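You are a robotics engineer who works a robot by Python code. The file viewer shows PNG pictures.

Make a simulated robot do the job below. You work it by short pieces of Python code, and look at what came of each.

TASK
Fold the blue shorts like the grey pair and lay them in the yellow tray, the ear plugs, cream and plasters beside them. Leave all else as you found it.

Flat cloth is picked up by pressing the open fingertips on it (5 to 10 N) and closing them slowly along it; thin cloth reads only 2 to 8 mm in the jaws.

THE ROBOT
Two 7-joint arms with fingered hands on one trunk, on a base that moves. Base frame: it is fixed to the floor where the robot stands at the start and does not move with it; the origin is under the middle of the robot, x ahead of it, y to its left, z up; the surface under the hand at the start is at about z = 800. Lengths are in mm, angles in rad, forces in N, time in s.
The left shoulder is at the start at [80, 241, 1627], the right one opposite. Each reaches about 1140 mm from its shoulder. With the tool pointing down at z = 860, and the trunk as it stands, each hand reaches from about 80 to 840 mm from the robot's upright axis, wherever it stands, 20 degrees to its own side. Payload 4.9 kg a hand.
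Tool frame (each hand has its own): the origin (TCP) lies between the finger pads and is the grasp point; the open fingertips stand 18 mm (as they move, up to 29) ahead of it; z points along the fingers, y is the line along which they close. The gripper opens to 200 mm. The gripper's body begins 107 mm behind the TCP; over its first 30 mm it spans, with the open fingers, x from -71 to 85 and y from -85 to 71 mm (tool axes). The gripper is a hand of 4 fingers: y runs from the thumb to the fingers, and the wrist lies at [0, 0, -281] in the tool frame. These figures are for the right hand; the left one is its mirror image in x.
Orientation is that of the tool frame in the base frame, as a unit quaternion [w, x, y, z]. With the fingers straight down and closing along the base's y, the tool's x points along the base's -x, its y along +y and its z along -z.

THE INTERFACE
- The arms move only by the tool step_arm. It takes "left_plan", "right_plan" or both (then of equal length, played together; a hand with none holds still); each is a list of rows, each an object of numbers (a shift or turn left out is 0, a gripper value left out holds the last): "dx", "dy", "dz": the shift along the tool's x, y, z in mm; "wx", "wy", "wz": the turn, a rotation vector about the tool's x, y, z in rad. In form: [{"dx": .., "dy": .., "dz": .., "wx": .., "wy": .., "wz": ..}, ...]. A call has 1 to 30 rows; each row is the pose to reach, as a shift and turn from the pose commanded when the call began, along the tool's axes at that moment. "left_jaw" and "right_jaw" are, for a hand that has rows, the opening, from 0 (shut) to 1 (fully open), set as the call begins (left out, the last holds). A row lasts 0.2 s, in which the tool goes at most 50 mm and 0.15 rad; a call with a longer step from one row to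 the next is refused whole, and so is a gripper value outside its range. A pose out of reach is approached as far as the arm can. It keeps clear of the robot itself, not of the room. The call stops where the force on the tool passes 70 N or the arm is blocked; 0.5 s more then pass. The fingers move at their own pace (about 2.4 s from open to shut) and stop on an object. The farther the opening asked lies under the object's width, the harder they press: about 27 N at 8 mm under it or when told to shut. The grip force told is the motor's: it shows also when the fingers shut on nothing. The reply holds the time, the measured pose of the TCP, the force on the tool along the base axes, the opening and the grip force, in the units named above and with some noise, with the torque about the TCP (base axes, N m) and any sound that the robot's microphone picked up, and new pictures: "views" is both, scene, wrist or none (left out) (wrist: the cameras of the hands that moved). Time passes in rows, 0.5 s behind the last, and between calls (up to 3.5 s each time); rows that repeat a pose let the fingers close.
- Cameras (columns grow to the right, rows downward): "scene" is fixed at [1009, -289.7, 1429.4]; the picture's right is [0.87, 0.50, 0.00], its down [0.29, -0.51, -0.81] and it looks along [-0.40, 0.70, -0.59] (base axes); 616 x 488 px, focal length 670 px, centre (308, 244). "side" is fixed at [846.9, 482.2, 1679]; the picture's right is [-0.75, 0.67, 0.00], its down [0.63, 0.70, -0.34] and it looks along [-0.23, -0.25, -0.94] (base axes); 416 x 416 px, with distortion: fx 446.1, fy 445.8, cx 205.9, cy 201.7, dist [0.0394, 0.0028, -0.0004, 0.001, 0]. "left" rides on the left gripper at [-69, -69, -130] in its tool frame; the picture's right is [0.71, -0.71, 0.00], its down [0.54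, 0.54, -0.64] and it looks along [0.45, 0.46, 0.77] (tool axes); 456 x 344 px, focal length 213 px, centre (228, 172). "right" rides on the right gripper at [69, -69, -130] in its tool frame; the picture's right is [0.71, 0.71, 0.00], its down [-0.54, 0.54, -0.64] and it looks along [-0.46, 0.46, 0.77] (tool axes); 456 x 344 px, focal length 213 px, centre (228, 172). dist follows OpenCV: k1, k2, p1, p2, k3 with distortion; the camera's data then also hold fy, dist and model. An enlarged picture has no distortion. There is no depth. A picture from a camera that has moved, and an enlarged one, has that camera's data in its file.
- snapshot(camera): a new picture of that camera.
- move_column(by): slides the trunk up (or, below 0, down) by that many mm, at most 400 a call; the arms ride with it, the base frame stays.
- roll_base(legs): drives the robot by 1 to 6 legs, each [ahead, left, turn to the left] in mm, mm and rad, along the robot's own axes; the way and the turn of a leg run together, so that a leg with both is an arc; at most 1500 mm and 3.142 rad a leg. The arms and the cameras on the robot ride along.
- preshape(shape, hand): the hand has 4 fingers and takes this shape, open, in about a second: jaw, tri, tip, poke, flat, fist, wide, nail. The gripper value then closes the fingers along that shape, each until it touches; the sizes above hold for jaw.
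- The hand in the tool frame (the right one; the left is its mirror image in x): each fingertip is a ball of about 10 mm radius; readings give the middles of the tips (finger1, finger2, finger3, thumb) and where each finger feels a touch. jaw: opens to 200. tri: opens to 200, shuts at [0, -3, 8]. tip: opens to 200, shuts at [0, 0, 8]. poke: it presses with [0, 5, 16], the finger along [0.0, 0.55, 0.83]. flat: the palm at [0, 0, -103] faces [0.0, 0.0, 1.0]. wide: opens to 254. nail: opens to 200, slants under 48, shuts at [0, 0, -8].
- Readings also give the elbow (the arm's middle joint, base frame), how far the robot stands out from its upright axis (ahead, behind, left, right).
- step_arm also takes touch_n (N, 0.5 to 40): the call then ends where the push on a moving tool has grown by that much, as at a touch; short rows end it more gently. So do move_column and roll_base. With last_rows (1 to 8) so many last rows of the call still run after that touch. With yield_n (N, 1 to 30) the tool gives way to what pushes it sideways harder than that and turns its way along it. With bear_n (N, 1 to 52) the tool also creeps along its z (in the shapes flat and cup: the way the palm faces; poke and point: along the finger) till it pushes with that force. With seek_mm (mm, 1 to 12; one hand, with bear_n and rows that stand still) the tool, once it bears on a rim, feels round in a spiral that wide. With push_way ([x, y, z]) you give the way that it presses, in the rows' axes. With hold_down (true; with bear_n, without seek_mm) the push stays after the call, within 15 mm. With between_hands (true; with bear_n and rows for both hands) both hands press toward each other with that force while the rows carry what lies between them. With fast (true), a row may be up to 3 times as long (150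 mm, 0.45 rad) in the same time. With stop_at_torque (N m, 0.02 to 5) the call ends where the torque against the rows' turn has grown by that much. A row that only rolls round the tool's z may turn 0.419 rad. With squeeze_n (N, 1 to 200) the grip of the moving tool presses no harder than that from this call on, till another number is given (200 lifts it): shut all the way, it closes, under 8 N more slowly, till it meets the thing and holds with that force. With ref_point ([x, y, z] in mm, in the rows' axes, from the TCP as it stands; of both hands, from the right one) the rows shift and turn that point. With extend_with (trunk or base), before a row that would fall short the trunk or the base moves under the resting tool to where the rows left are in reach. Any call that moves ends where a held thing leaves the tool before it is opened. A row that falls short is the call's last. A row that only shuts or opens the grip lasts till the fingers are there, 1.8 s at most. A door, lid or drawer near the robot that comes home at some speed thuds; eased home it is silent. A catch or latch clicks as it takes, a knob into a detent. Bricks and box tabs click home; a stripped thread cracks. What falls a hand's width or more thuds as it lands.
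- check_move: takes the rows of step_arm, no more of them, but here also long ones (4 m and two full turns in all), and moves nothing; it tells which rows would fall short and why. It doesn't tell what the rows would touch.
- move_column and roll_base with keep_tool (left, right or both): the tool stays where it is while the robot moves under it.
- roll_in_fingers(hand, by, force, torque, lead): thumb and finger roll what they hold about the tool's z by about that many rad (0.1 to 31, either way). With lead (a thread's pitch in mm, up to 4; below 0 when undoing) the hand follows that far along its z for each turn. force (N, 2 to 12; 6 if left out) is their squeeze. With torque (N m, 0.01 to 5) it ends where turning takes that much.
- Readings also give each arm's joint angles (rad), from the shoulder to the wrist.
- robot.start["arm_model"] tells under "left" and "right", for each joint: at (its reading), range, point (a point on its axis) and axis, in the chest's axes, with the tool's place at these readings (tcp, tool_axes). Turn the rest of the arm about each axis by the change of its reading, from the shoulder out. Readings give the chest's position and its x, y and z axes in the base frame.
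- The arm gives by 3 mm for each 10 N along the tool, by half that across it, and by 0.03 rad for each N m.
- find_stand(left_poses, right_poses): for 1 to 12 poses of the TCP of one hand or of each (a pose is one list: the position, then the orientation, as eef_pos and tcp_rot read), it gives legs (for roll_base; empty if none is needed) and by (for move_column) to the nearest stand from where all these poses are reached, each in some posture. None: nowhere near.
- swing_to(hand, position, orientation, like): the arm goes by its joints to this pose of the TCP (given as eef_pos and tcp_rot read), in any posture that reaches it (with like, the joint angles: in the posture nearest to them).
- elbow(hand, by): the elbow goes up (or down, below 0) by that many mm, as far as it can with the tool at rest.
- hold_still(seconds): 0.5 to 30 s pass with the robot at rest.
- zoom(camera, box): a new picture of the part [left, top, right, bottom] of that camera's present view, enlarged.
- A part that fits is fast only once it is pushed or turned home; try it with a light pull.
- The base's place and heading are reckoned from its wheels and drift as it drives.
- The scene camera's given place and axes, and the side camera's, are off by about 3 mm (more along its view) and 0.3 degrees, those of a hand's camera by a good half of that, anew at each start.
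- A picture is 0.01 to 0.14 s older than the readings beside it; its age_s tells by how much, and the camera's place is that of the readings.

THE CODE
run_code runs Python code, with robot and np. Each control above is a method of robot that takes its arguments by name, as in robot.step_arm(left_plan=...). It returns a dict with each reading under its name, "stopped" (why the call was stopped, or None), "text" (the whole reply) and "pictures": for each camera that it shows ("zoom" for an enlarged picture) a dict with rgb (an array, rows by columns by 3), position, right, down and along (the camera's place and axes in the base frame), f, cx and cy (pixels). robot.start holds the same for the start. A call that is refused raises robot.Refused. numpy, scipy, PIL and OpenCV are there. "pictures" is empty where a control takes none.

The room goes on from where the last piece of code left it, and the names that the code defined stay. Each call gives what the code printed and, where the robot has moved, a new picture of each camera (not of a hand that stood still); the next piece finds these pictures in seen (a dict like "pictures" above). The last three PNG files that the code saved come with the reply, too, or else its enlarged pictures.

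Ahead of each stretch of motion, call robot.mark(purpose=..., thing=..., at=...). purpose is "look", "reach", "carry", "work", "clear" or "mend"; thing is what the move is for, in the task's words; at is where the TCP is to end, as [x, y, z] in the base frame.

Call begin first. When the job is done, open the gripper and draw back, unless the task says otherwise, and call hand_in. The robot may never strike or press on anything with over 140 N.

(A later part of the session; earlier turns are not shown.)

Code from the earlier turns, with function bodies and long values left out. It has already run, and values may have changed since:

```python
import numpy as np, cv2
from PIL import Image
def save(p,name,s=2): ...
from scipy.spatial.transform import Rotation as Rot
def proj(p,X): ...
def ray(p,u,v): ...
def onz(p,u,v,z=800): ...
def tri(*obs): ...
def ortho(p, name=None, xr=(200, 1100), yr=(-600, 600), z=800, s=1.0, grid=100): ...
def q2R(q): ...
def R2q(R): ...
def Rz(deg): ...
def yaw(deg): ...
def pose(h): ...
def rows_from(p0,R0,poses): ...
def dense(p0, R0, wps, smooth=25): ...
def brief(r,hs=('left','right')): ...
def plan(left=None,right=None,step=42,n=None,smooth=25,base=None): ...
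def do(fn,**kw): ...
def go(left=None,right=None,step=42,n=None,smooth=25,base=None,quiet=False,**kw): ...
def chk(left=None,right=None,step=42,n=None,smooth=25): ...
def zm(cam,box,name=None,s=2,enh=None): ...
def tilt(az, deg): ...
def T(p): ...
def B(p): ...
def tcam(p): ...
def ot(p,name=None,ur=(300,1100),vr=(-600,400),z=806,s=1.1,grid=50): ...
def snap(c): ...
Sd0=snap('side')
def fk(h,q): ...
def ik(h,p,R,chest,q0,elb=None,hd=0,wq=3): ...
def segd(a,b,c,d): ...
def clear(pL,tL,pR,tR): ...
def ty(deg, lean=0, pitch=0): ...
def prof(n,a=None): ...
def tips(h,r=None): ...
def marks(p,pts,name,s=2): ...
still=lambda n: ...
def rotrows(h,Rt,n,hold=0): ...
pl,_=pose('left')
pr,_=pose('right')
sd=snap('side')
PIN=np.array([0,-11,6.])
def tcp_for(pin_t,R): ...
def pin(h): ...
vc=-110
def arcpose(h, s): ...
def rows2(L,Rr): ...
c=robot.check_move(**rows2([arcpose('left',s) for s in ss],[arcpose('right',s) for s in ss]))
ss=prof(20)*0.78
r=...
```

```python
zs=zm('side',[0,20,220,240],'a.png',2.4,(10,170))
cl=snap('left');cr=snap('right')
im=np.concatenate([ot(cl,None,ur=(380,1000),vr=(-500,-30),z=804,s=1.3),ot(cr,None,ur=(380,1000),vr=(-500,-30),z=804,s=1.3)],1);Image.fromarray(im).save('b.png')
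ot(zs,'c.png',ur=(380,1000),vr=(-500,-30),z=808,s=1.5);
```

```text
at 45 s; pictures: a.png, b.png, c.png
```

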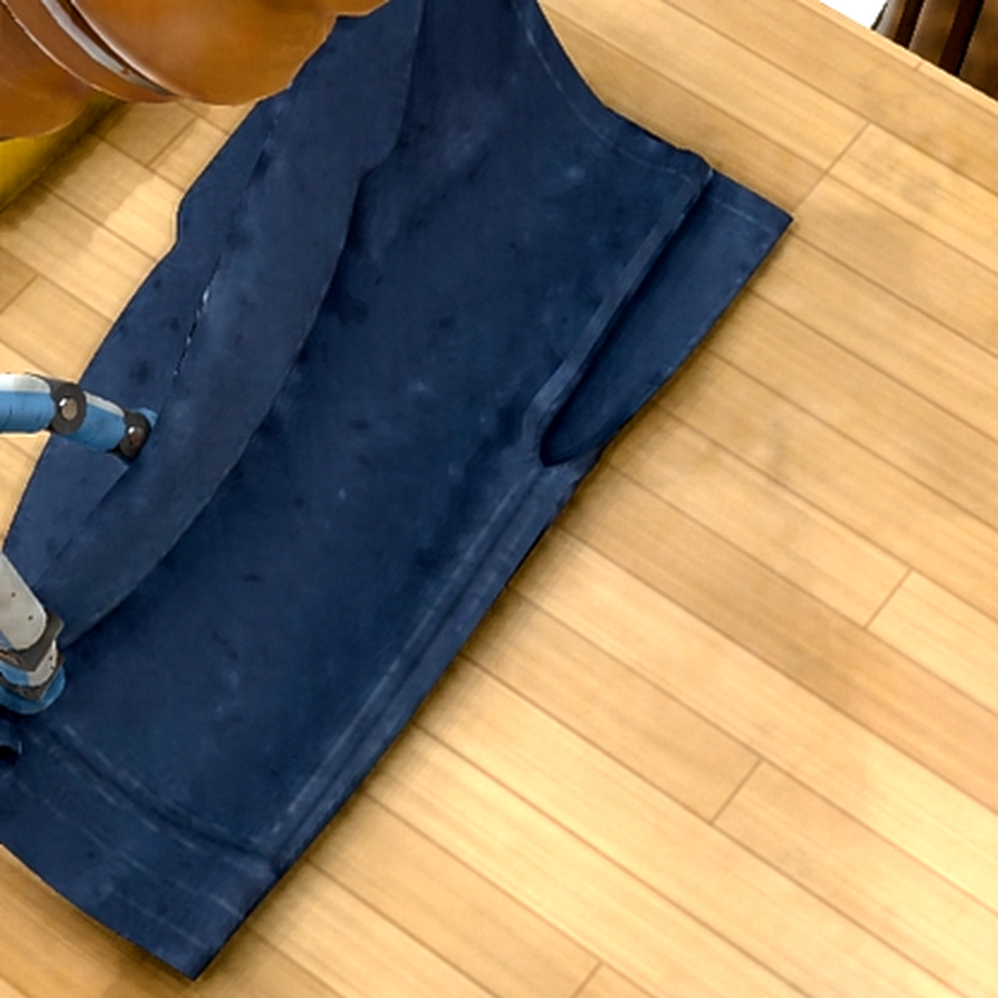

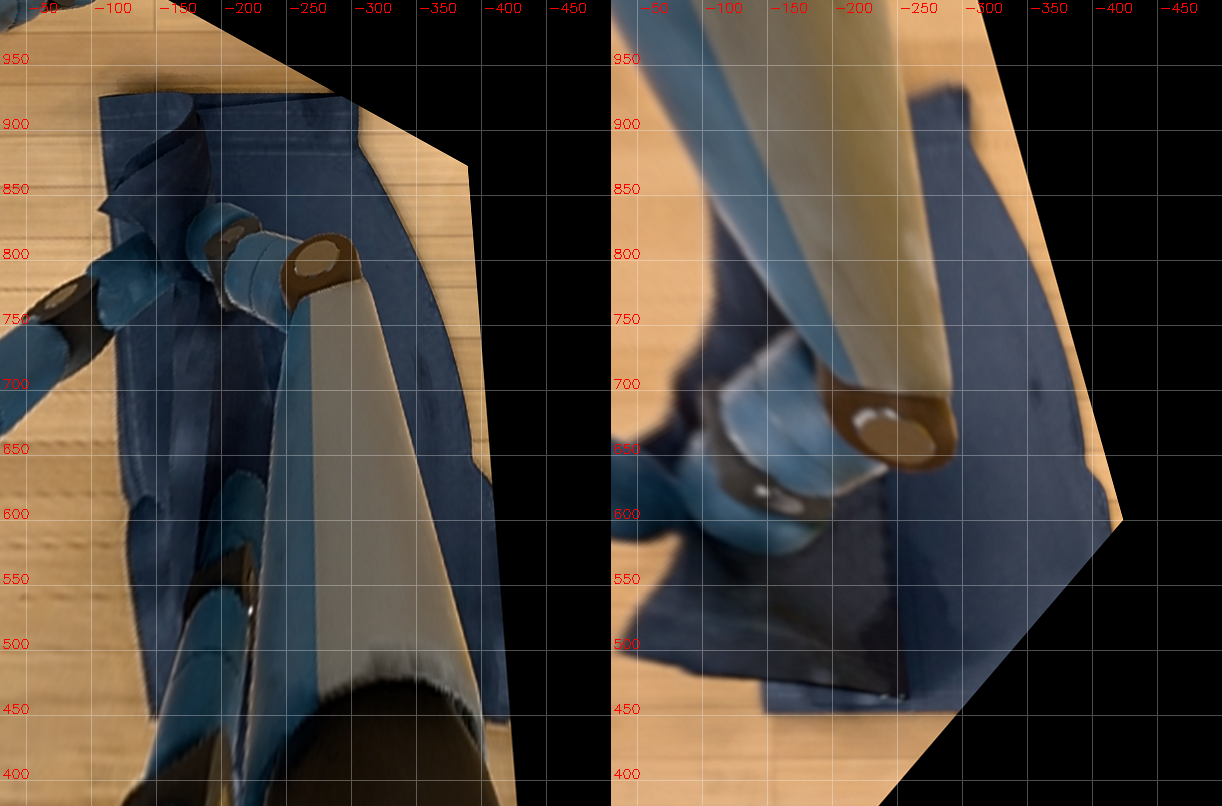

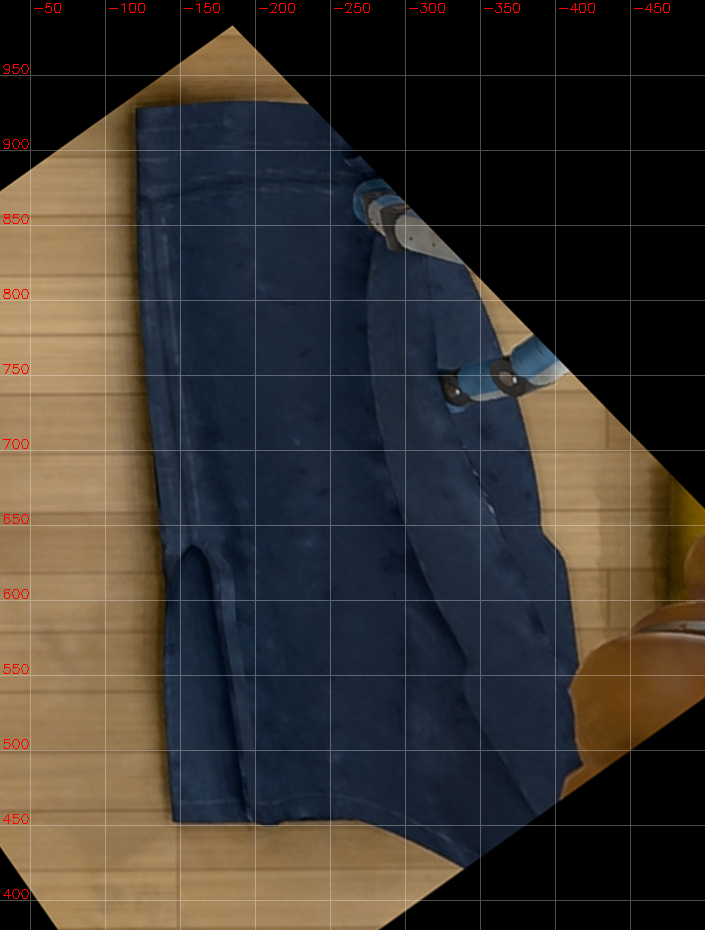

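```python
robot.mark(purpose='mend',thing='blue shorts, top leg laid too far right',at=B([500,-135,1075]).round().tolist())
d=B([0,-200,0])
r=do(robot.roll_base,legs=[[float(d[0]),float(d[1]),0.0]],keep_tool='both');brief(r)
print(pin('left'),pin('right'),T(r['left_elbow']),T(r['right_elbow']),r['robot x, y, heading'],T(r['chest position']))
def pp(pin_t,R): return (tcp_for(pin_t,R),R)
wL=[pp([876,-180,945],ty(15,25)),pp([876,-128,958],ty(12,40))]
wR=[pp([497,-240,1040],ty(8,38)),pp([496,-140,1068],ty(5,48))]
c=chk(left=wL,right=wR,step=25)
```

```text
t 49.9 stopped None
left [902.8 -17.7 914.4] ypr [27.4 -3.  11.7] F [-0.5, 0.1, 0.7] open 10.4 gf 20.0 J [0.668, 1.405, -2.07, 1.321, 1.386, -1.22, 2.822]
right [ 554.  -182.8  986.3] ypr [19.9 -3.5 27.6] F [-1.0, 0.2, -0.6] open 11.9 gf 19.6 J [0.555, 0.648, -1.691, 2.073, 0.855, -1.442, -0.494]
[ 879.65415991 -224.87994966  906.30608422] [ 501.76339431 -306.95629111  975.90605921] [ 627.46887434  -12.65629234 1399.8       ] [ 327.78810208 -797.06349191 1136.4       ] [163.7, -358.9, -0.001] [  89.38241544 -386.19891741 1494.3       ]
every row is in reach
left fingertips at the last pose, as now bent (base frame): [[984.0, 119.0, 982.0], [878.0, 75.0, 967.0], [771.0, 33.0, 950.0], [885.0, 61.0, 953.0]]
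right fingertips at the last pose, as now bent (base frame): [[401.0, -54.0, 1069.0], [513.0, -24.0, 1074.0], [623.0, 11.0, 1084.0], [517.0, -36.0, 1060.0]]
at 50 s; pictures: scene, right, side
```

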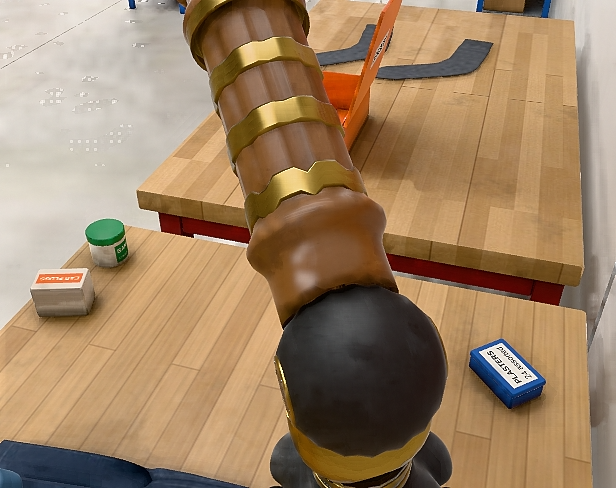

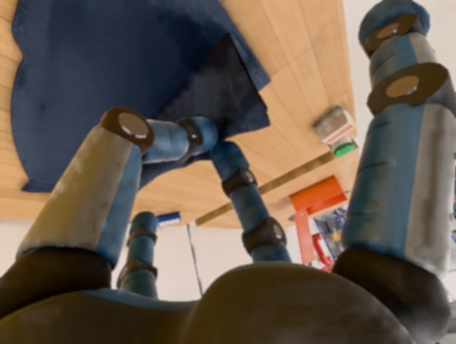

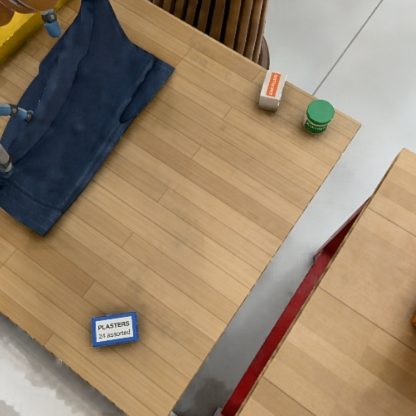

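```python
robot.mark(purpose='mend',thing='blue shorts, top leg laid too far right',at=wR[-1][0].round().tolist())
r=go(left=wL,right=wR,step=25)
print(pin('left'),pin('right'),T(r['left_elbow']),T(r['right_elbow']))
zs=zm('side',[0,20,220,240],'a.png',2.4,(10,170))
zc=zm('scene',[0,230,326,488],'b.png',1.8,(10,170))
```

```text
t 53.0 stopped None
left [877.8  71.2 970.6] ypr [21.9 -7.7 39.4] F [-0.5, 0.5, 0.0] open 10.1 gf 19.6 J [0.595, 1.438, -2.133, 1.309, 1.206, -1.597, 2.861]
right [ 513.8  -24.5 1081.8] ypr [16.  -3.7 47.8] F [1.6, 0.2, -0.7] open 11.9 gf 19.5 J [0.216, 0.569, -1.417, 2.016, 0.871, -1.22, -0.382]
[ 874.26603031 -127.9094246   959.08825259] [ 496.79821554 -139.75337483 1069.64669967] [ 636.66483095  -38.71553987 1412.1       ] [ 346.23876076 -706.09419382 1120.7       ]
at 54 s; pictures: scene, right, left, side, a.png, b.png
```

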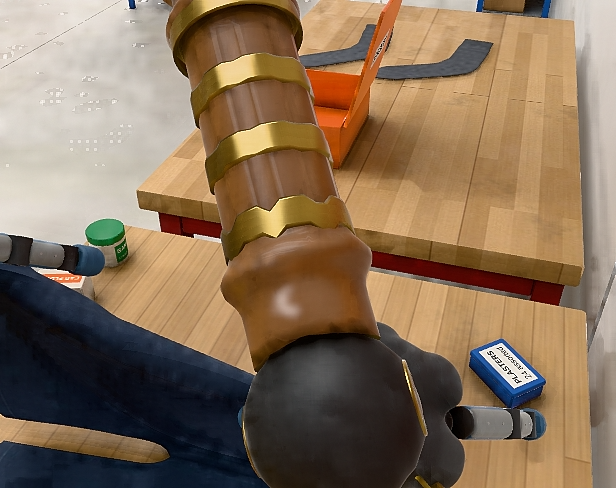

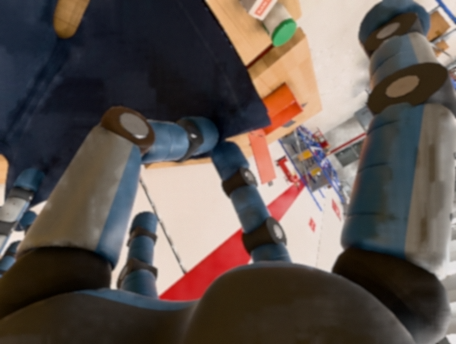

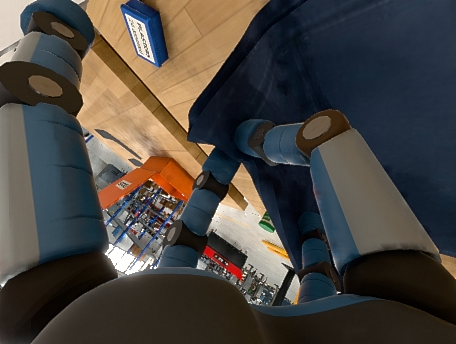

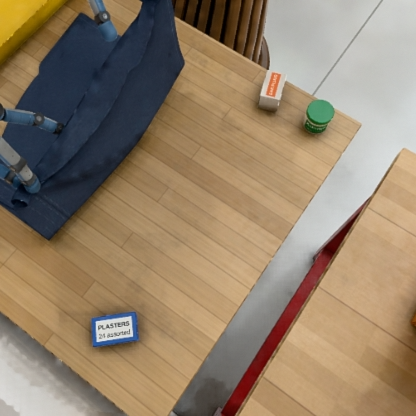

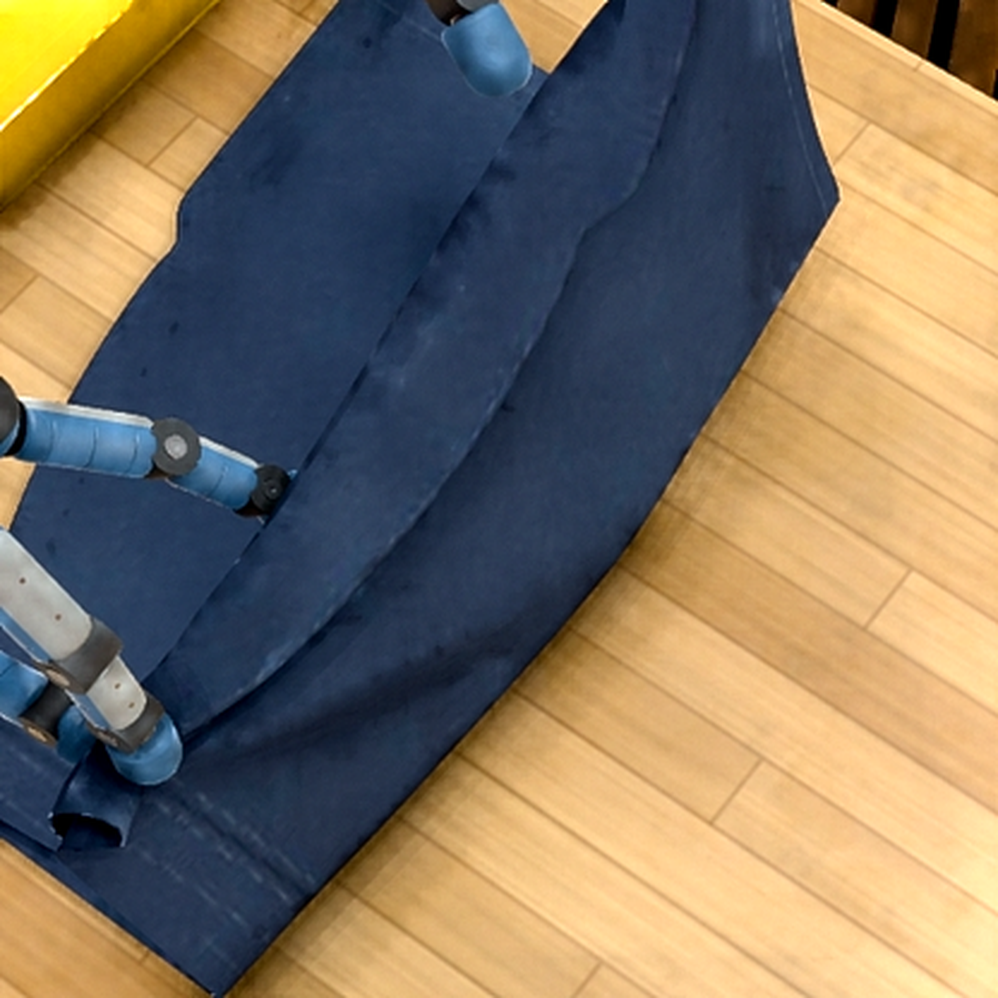

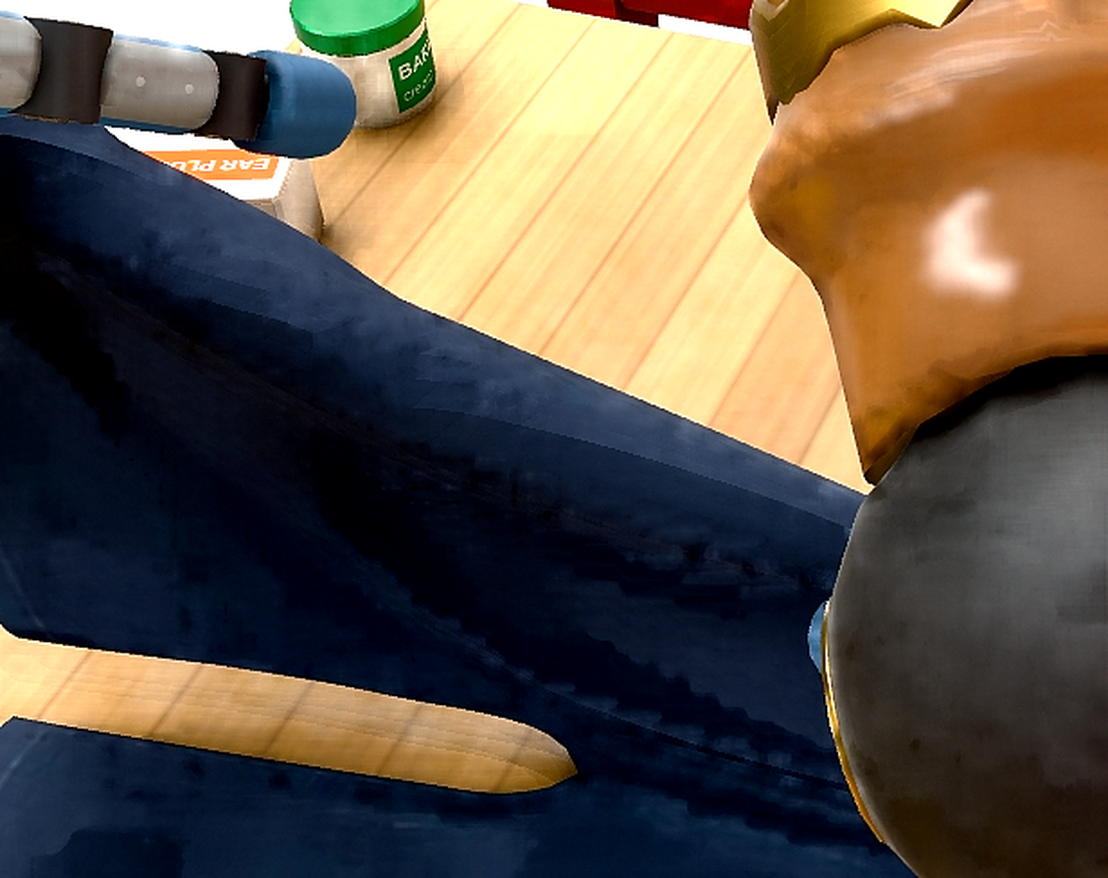

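```python
a,e=tri((zs,840/2.4,200/2.4),(zc,12/1.8,637/1.8));print('top inner hem',T(a).round(),e)
print('lower inner hem',T(onz(zc,14/1.8,717/1.8,803)).round(),'crotch',T(onz(zc,577/1.8,772/1.8,805)).round())
print('waist centre',T(onz(zs,217/2.4,995/2.4,810)).round(),'notch',T(onz(zs,176/2.4,246/2.4,804)).round())
zl=zm('left',[130,20,330,171],'a.png',2.2,(0,130));zr=zm('right',[130,20,330,171],'b.png',2.2,(0,130))
```

```text
top inner hem [ 438. -127.  820.] [1.2, 1.2]
lower inner hem [ 448. -144.  803.] crotch [ 638. -110.  805.]
waist centre [ 926. -107.  810.] notch [ 646. -393.  804.]
at 55 s; pictures: a.png, b.png
```

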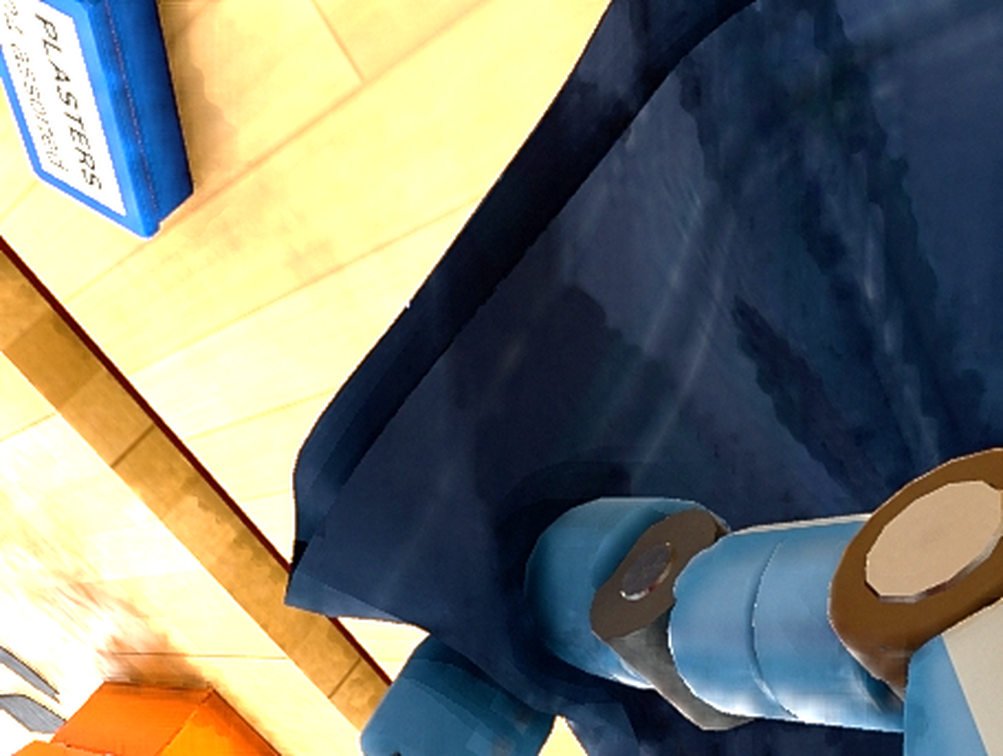

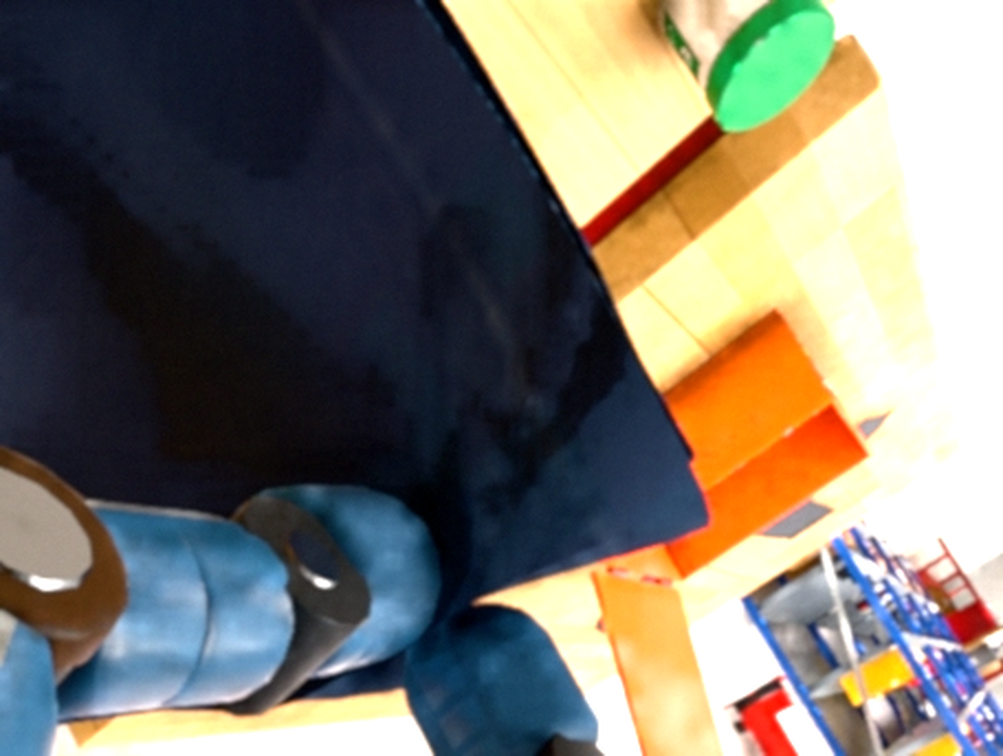

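```python
wR=[pp([504,-166,1057],ty(5,48)),pp([505,-222,1018],ty(5,46)),pp([506,-290,955],ty(5,43)),pp([506,-352,885],ty(5,40)),pp([506,-390,834],ty(5,38))]
wL=[pp([877,-138,955],ty(12,40)),pp([878,-172,936],ty(12,39)),pp([879,-212,903],ty(12,37,-2)),pp([880,-247,864],ty(12,36,-3)),pp([880,-265,836],ty(12,35,-4))]
c=chk(left=wL,right=wR,step=25)
if 'every row is in reach' in c['text']:
    robot.mark(purpose='work',thing='blue shorts, lay the left half on the right',at=wR[-1][0].round().tolist())
    r=go(left=wL,right=wR,step=25)
    print(pin('left'),pin('right'),T(tips('left')).round(),T(tips('right')).round())
    zs=zm('side',[0,0,240,240],'a.png',2.4,(10,170))
    ot(zs,'c.png',ur=(380,1000),vr=(-500,-30),z=810,s=1.5);
```

```text
every row is in reach
left fingertips at the last pose, as now bent (base frame): [[1019.0, -7.0, 850.0], [913.0, -55.0, 843.0], [809.0, -105.0, 835.0], [921.0, -71.0, 831.0]]
right fingertips at the last pose, as now bent (base frame): [[465.0, -295.0, 832.0], [577.0, -264.0, 837.0], [687.0, -228.0, 845.0], [582.0, -279.0, 825.0]]
t 59.8 stopped None
left [913.9 -61.3 847. ] ypr [24.7 -3.7 34.9] F [-1.0, -1.1, -0.2] open 10.1 gf 20.0 J [0.229, 1.176, -2.021, 0.724, 1.262, -1.494, 2.717]
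right [ 576.4 -266.1  844.2] ypr [16.6 -3.1 37.8] F [1.2, 3.1, 2.5] open 10.9 gf 20.0 J [1.04, 0.616, -2.063, 1.85, 1.009, -1.044, -0.929]
[ 879.92939503 -266.04022206  835.8110378 ] [ 504.76088934 -391.27599577  832.73697784] [[ 991. -234.  849.]
 [ 878. -256.  842.]
 [ 765. -282.  833.]
 [ 882. -274.  831.]] [[ 388. -391.  834.]
 [ 504. -386.  837.]
 [ 619. -375.  845.]
 [ 506. -400.  824.]]
at 60 s; pictures: scene, right, left, side, a.png, c.png
```

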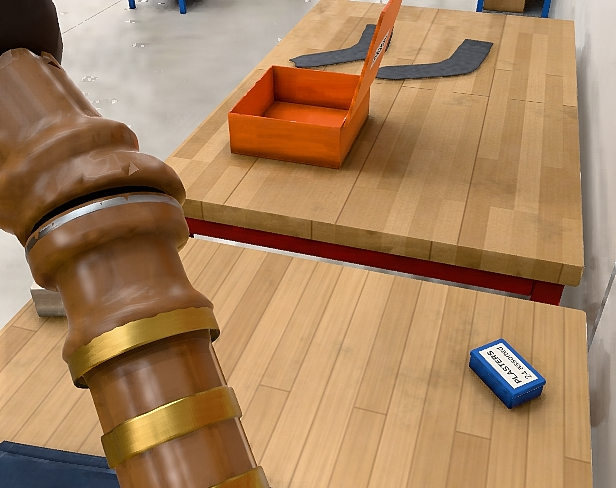

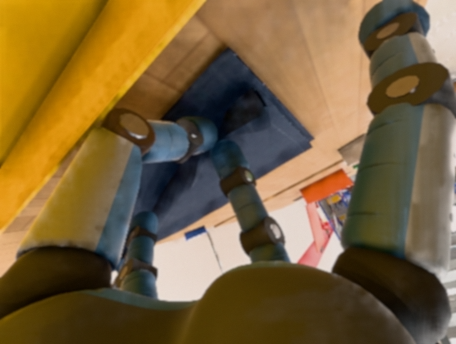

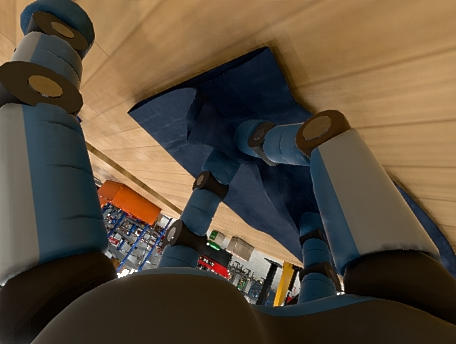

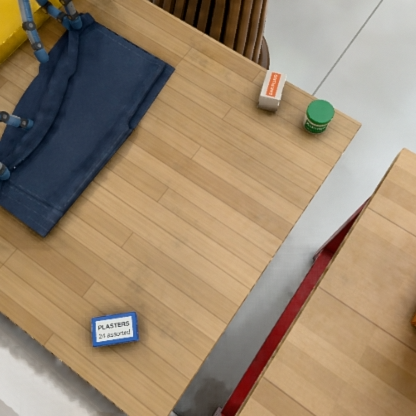

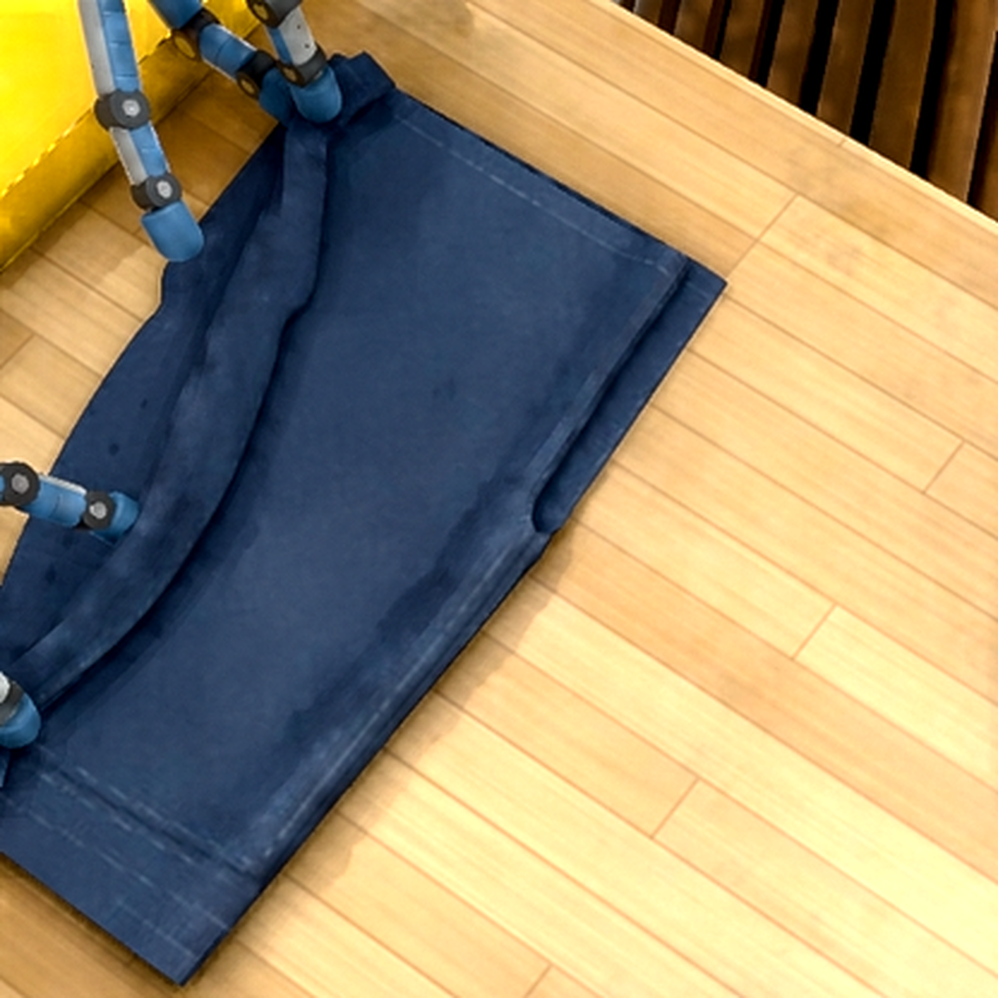

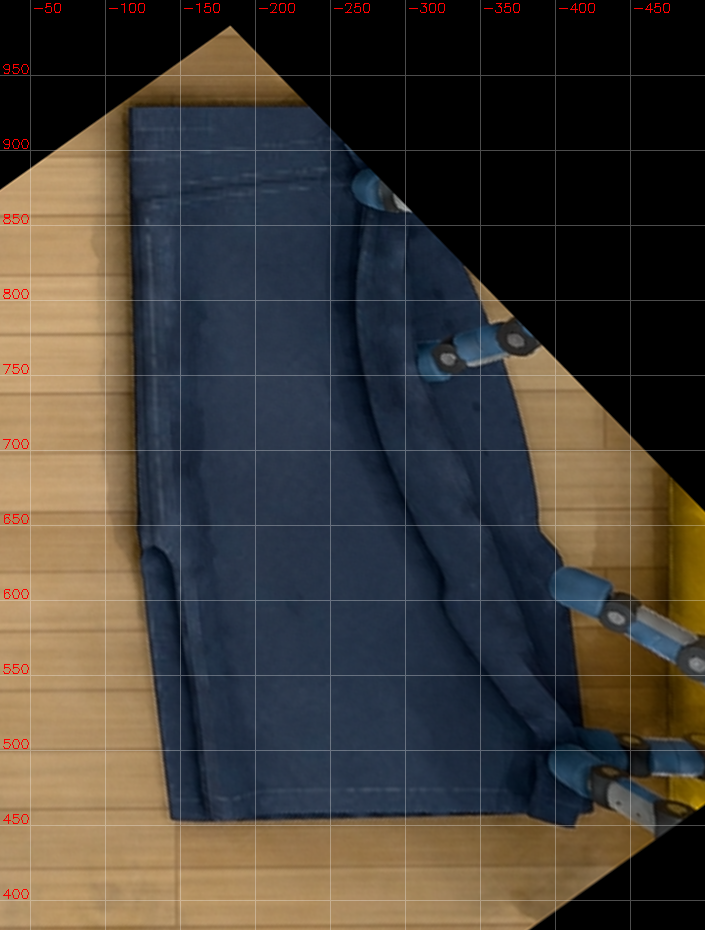

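```python
robot.mark(purpose='clear',thing='blue shorts, let go of the folded edge',at=B([506,-440,920]).round().tolist())
r=go(right=[pp([505,-390,833],ty(5,22))],n=3)
pL0=pose('left');pR0=pose('right')
Ls=[pL0,pL0,pp([880,-272,837],ty(12,35,-4)),pp([880,-287,838],ty(12,33,-4)),pp([880,-305,840],ty(12,31,-4)),pp([880,-323,845],ty(12,28,-3)),pp([879,-338,858],ty(11,24,-2)),pp([876,-347,880],ty(10,20,-1)),pp([870,-350,905],ty(8,16,0)),pp([865,-350,925],ty(6,13,0))]
Rs=[pR0,pR0,pp([505,-395,834],ty(5,20)),pp([505,-405,835],ty(5,17)),pp([505,-417,837],ty(5,14)),pp([505,-429,843],ty(5,11)),pp([505,-439,856],ty(5,9)),pp([505,-445,878],ty(4,7)),pp([505,-447,903],ty(3,5)),pp([505,-447,925],ty(2,4))]
c=robot.check_move(**rows2(Ls,Rs));print(c['text'])
if 'every row is in reach' in c['text']:
    r=do(robot.step_arm,**rows2(Ls,Rs),left_jaw=0.14,right_jaw=0.14);brief(r)
    zs=zm('side',[0,0,240,240],'a.png',2.4,(10,170))
    ot(zs,'c.png',ur=(380,1000),vr=(-500,-30),z=810,s=1.5);
```

```text
t 61.0 stopped None
right [ 576.7 -263.3  843.1] ypr [17.3 -2.1 21.9] F [1.9, 1.1, -0.4] open 10.9 gf 19.2 J [0.819, 0.607, -1.957, 1.887, 0.757, -1.293, -0.663]
every row is in reach
left fingertips at the last pose, as now bent (base frame): [[1028.0, -102.0, 930.0], [918.0, -139.0, 927.0], [809.0, -178.0, 924.0], [925.0, -158.0, 922.0]]
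right fingertips at the last pose, as now bent (base frame): [[476.0, -343.0, 925.0], [589.0, -317.0, 924.0], [700.0, -283.0, 923.0], [594.0, -335.0, 922.0]]
t 64.8 stopped None
left [ 919.5 -137.9  931.2] ypr [18.8 -1.1 13.1] F [0.0, 0.2, -0.2] open 28.0 gf 0.0 J [0.492, 1.321, -1.908, 1.253, 1.309, -1.381, 2.766]
right [ 586.4 -313.7  928.7] ypr [14.7  0.2  4.2] F [0.0, 0.8, 0.6] open 27.6 gf 0.0 J [0.635, 0.702, -1.792, 2.053, 0.731, -1.733, -0.41]
at 65 s; pictures: scene, right, left, side, a.png, c.png
```

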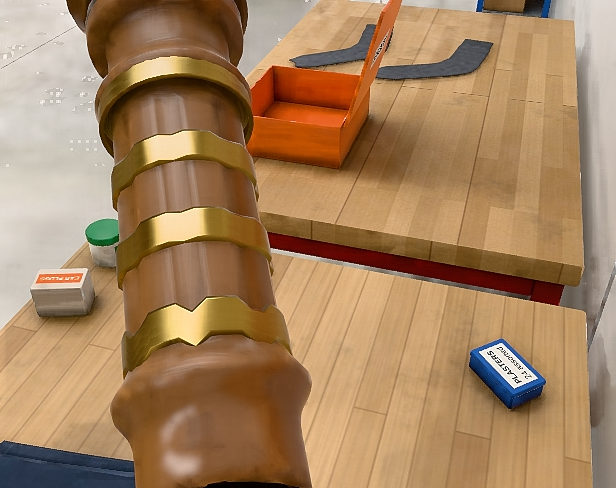

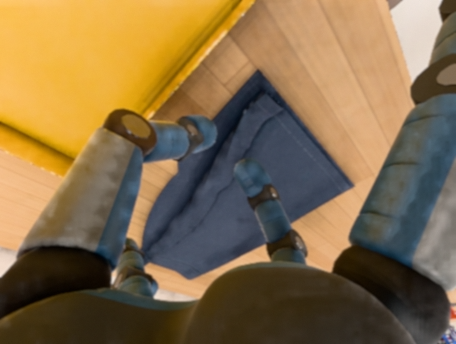

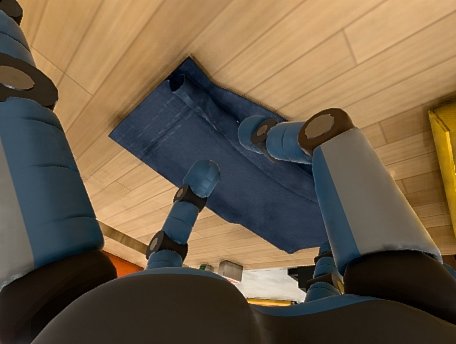

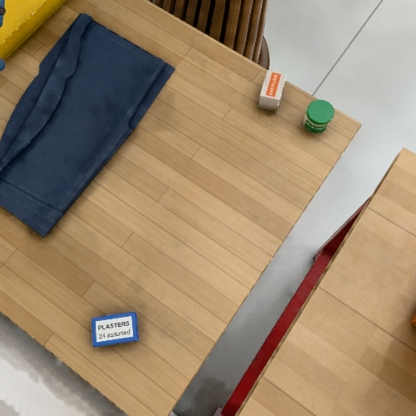

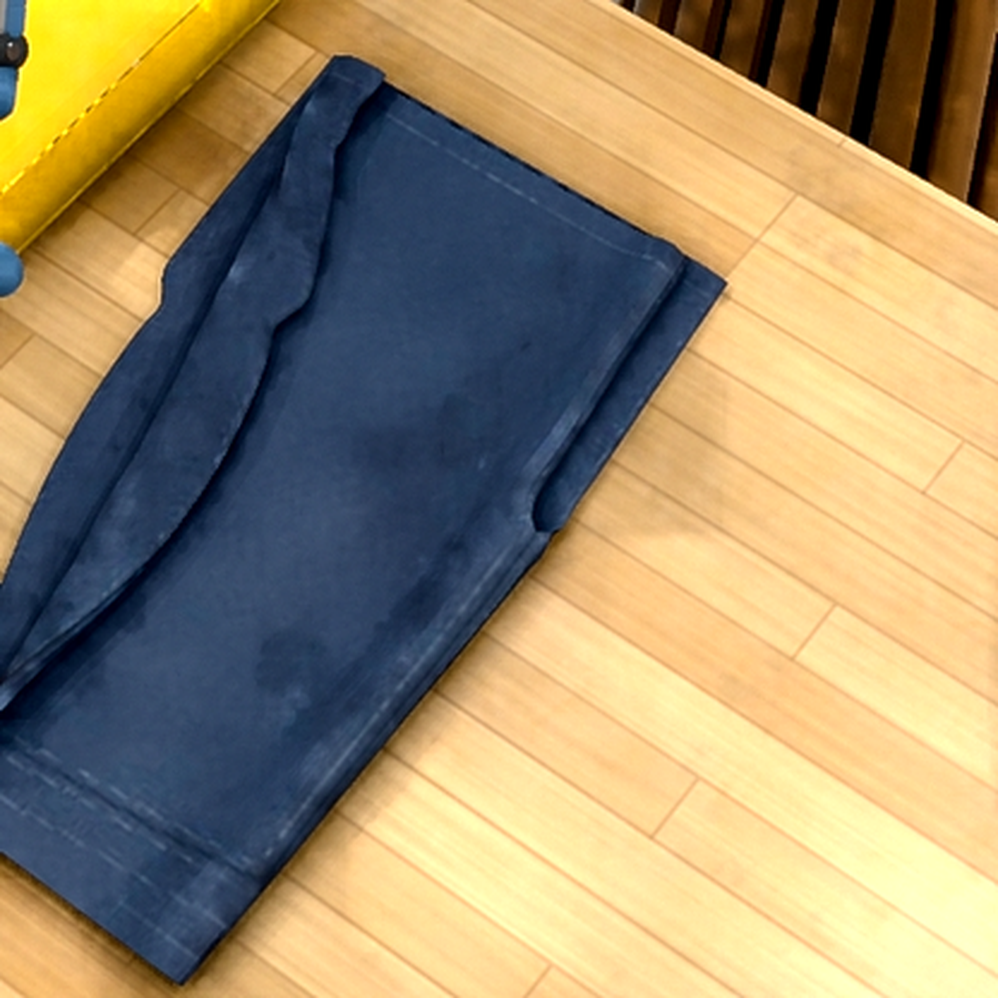

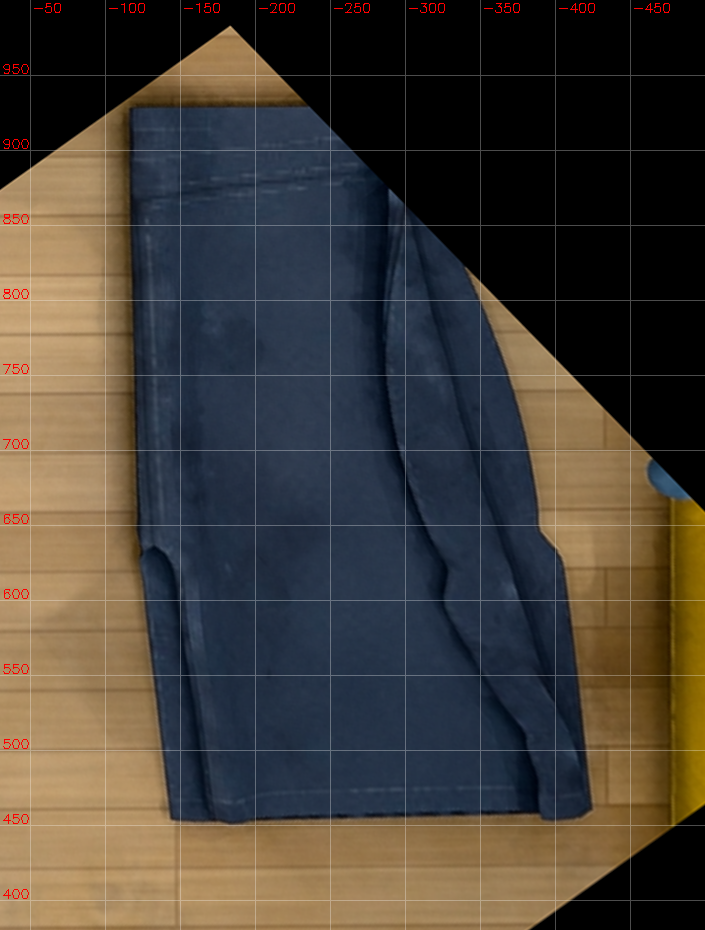

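```python
zl=zm('left',[100,45,340,226],'a.png',2.4,(0,150));zr=zm('right',[120,55,380,290],'b.png',2.4,(20,170))
print(zl['rgb'].shape,zr['rgb'].shape,T(zl['position']),T(zr['position']))
im=np.concatenate([ot(zl,None,ur=(400,980),vr=(-480,-80),z=815,s=1.5),ot(zr,None,ur=(400,980),vr=(-480,-80),z=815,s=1.5)],1);Image.fromarray(im).save('c.png')
```

```text
(344, 456, 3) (344, 456, 3) [ 943.483247   -426.65963323 1042.9       ] [ 437.98450777 -515.50120364 1053.6       ]
at 65 s; pictures: a.png, b.png, c.png
```

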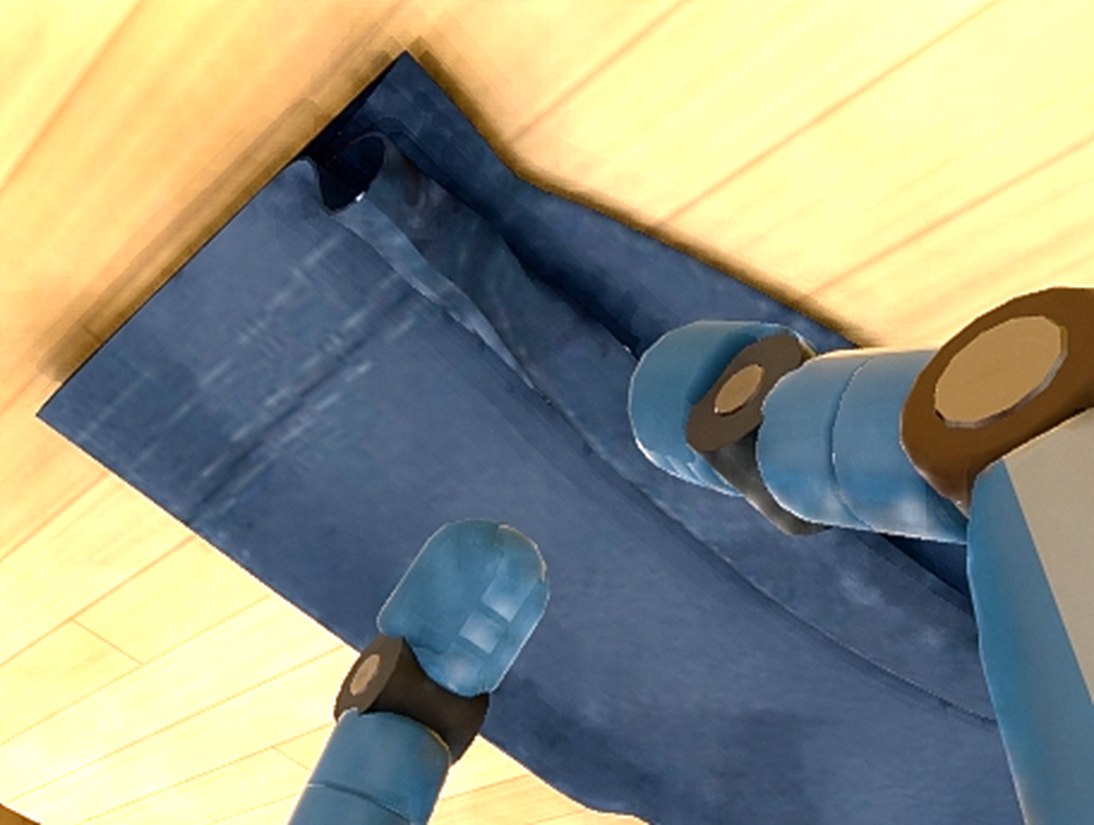

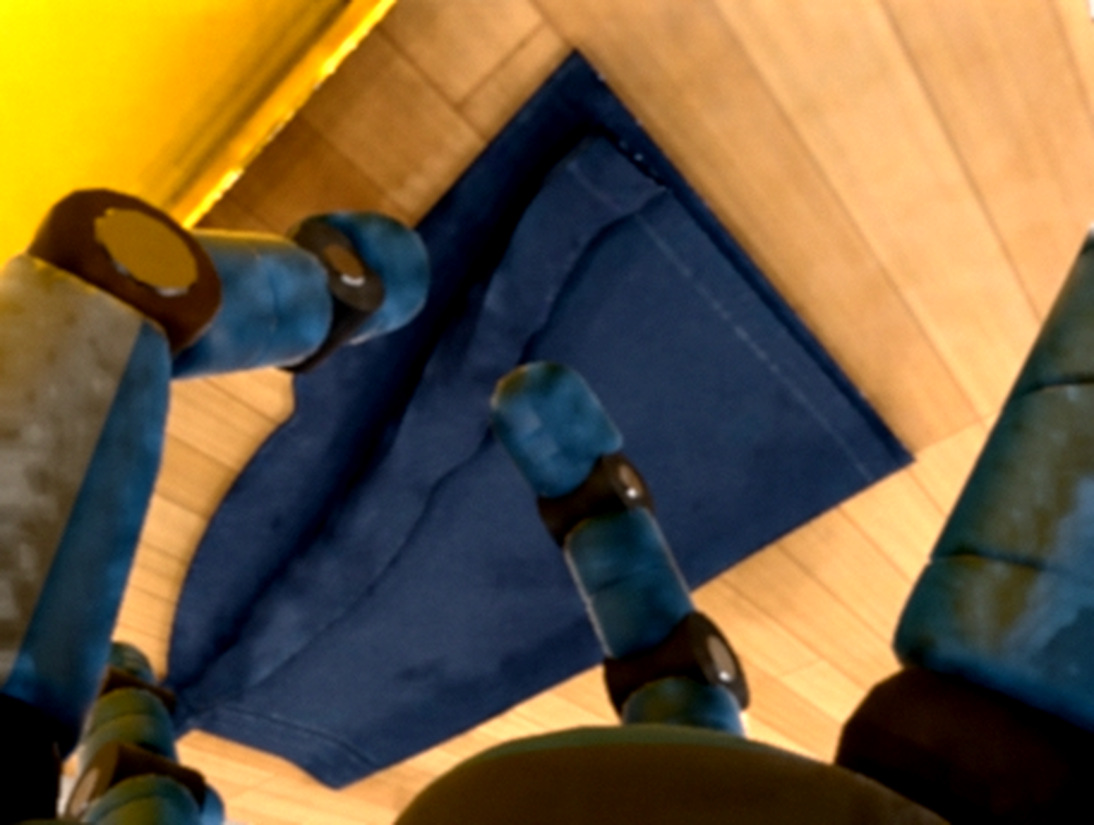

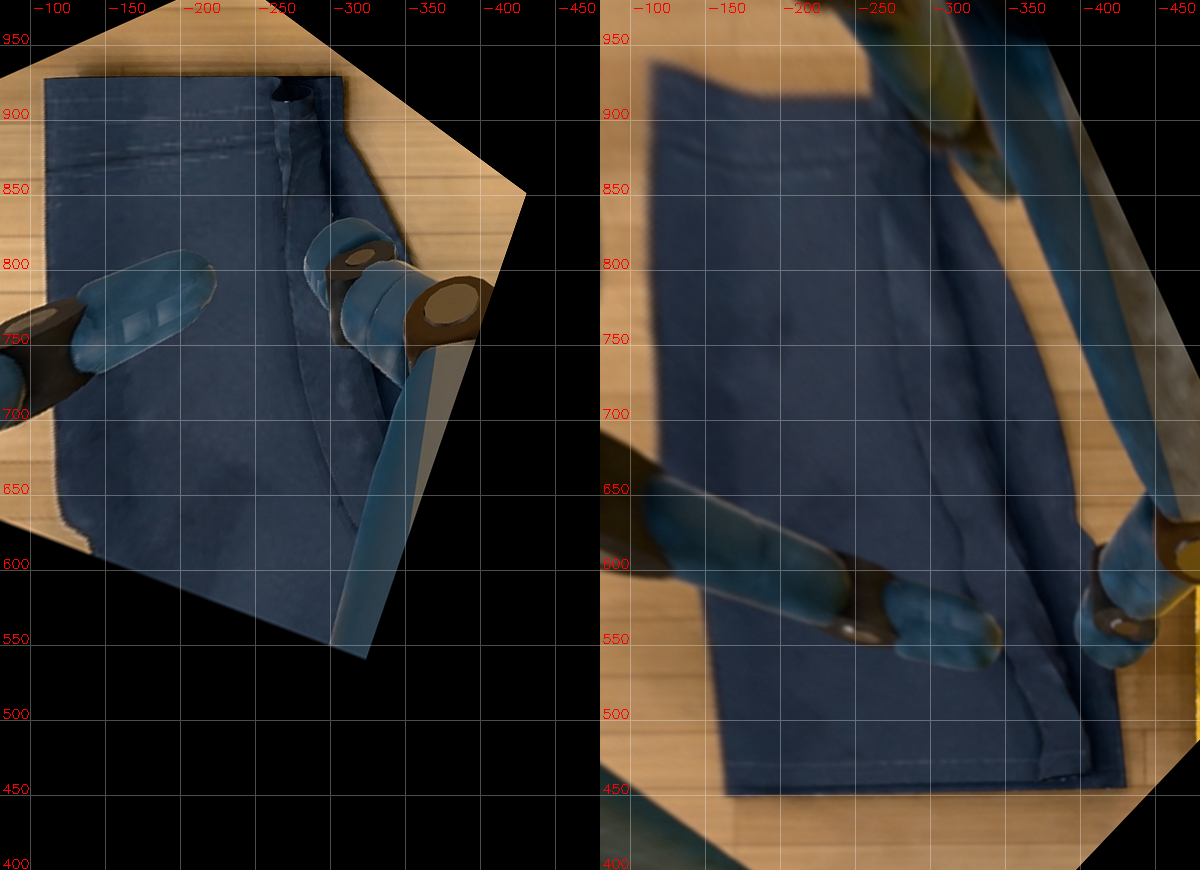

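```python
RL=ty(-86)*Rot.from_euler('y',0,degrees=True);RR=ty(-71)
def leanB(R,deg,az=0): return Rot.from_rotvec(np.radians(deg)*B([np.cos(np.radians(az)),np.sin(np.radians(az)),0]))*R
RL=leanB(RL,-3,4);RR=leanB(RR,-4,19)
wL=[(B([825,-262,905]),leanB(ty(-70),0)),(B([815,-243,870]),RL),(B([815,-243,833]),RL)]
wR=[(B([540,-330,905]),leanB(ty(-58),0)),(B([545,-303,870]),RR),(B([545,-303,832]),RR)]
c=chk(left=wL,right=wR,step=38)
if 'every row is in reach' in c['text']:
    robot.mark(purpose='mend',thing='blue shorts, turned-back edge',at=wR[-1][0].round().tolist())
    r=go(left=wL,right=wR,step=38,left_jaw=0.62,right_jaw=0.58)
    print(T(tips('left')).round(),T(tips('right')).round())
    zs=zm('side',[0,0,240,240],'a.png',2.4,(10,170))
```

```text
every row is in reach
left fingertips at the last pose, as now bent (base frame): [[890.0, -200.0, 855.0], [871.0, -54.0, 826.0], [806.0, 80.0, 840.0], [825.0, -68.0, 826.0]]
right fingertips at the last pose, as now bent (base frame): [[523.0, -51.0, 837.0], [621.0, -163.0, 826.0], [676.0, -297.0, 856.0], [580.0, -188.0, 826.0]]
t 69.6 stopped None
left [850.  -60.1 833.8] ypr [-73.3  -3.1   0. ] F [-1.1, -0.6, 1.1] open 123.6 gf 0.0 J [0.812, 1.276, -2.103, 1.422, 1.342, -0.97, 1.04]
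right [ 599.8 -173.7  835.4] ypr [-58.3  -3.9   0.1] F [-0.2, 0.4, 0.5] open 115.5 gf 0.1 J [-0.019, 0.482, -1.272, 1.553, 0.41, -1.735, 0.756]
[[ 825. -390.  854.]
 [ 888. -240.  826.]
 [ 805.  -99.  839.]
 [ 745. -251.  826.]] [[ 500. -163.  838.]
 [ 611. -279.  828.]
 [ 594. -437.  857.]
 [ 483. -324.  827.]]
at 70 s; pictures: scene, right, left, side, a.png
```

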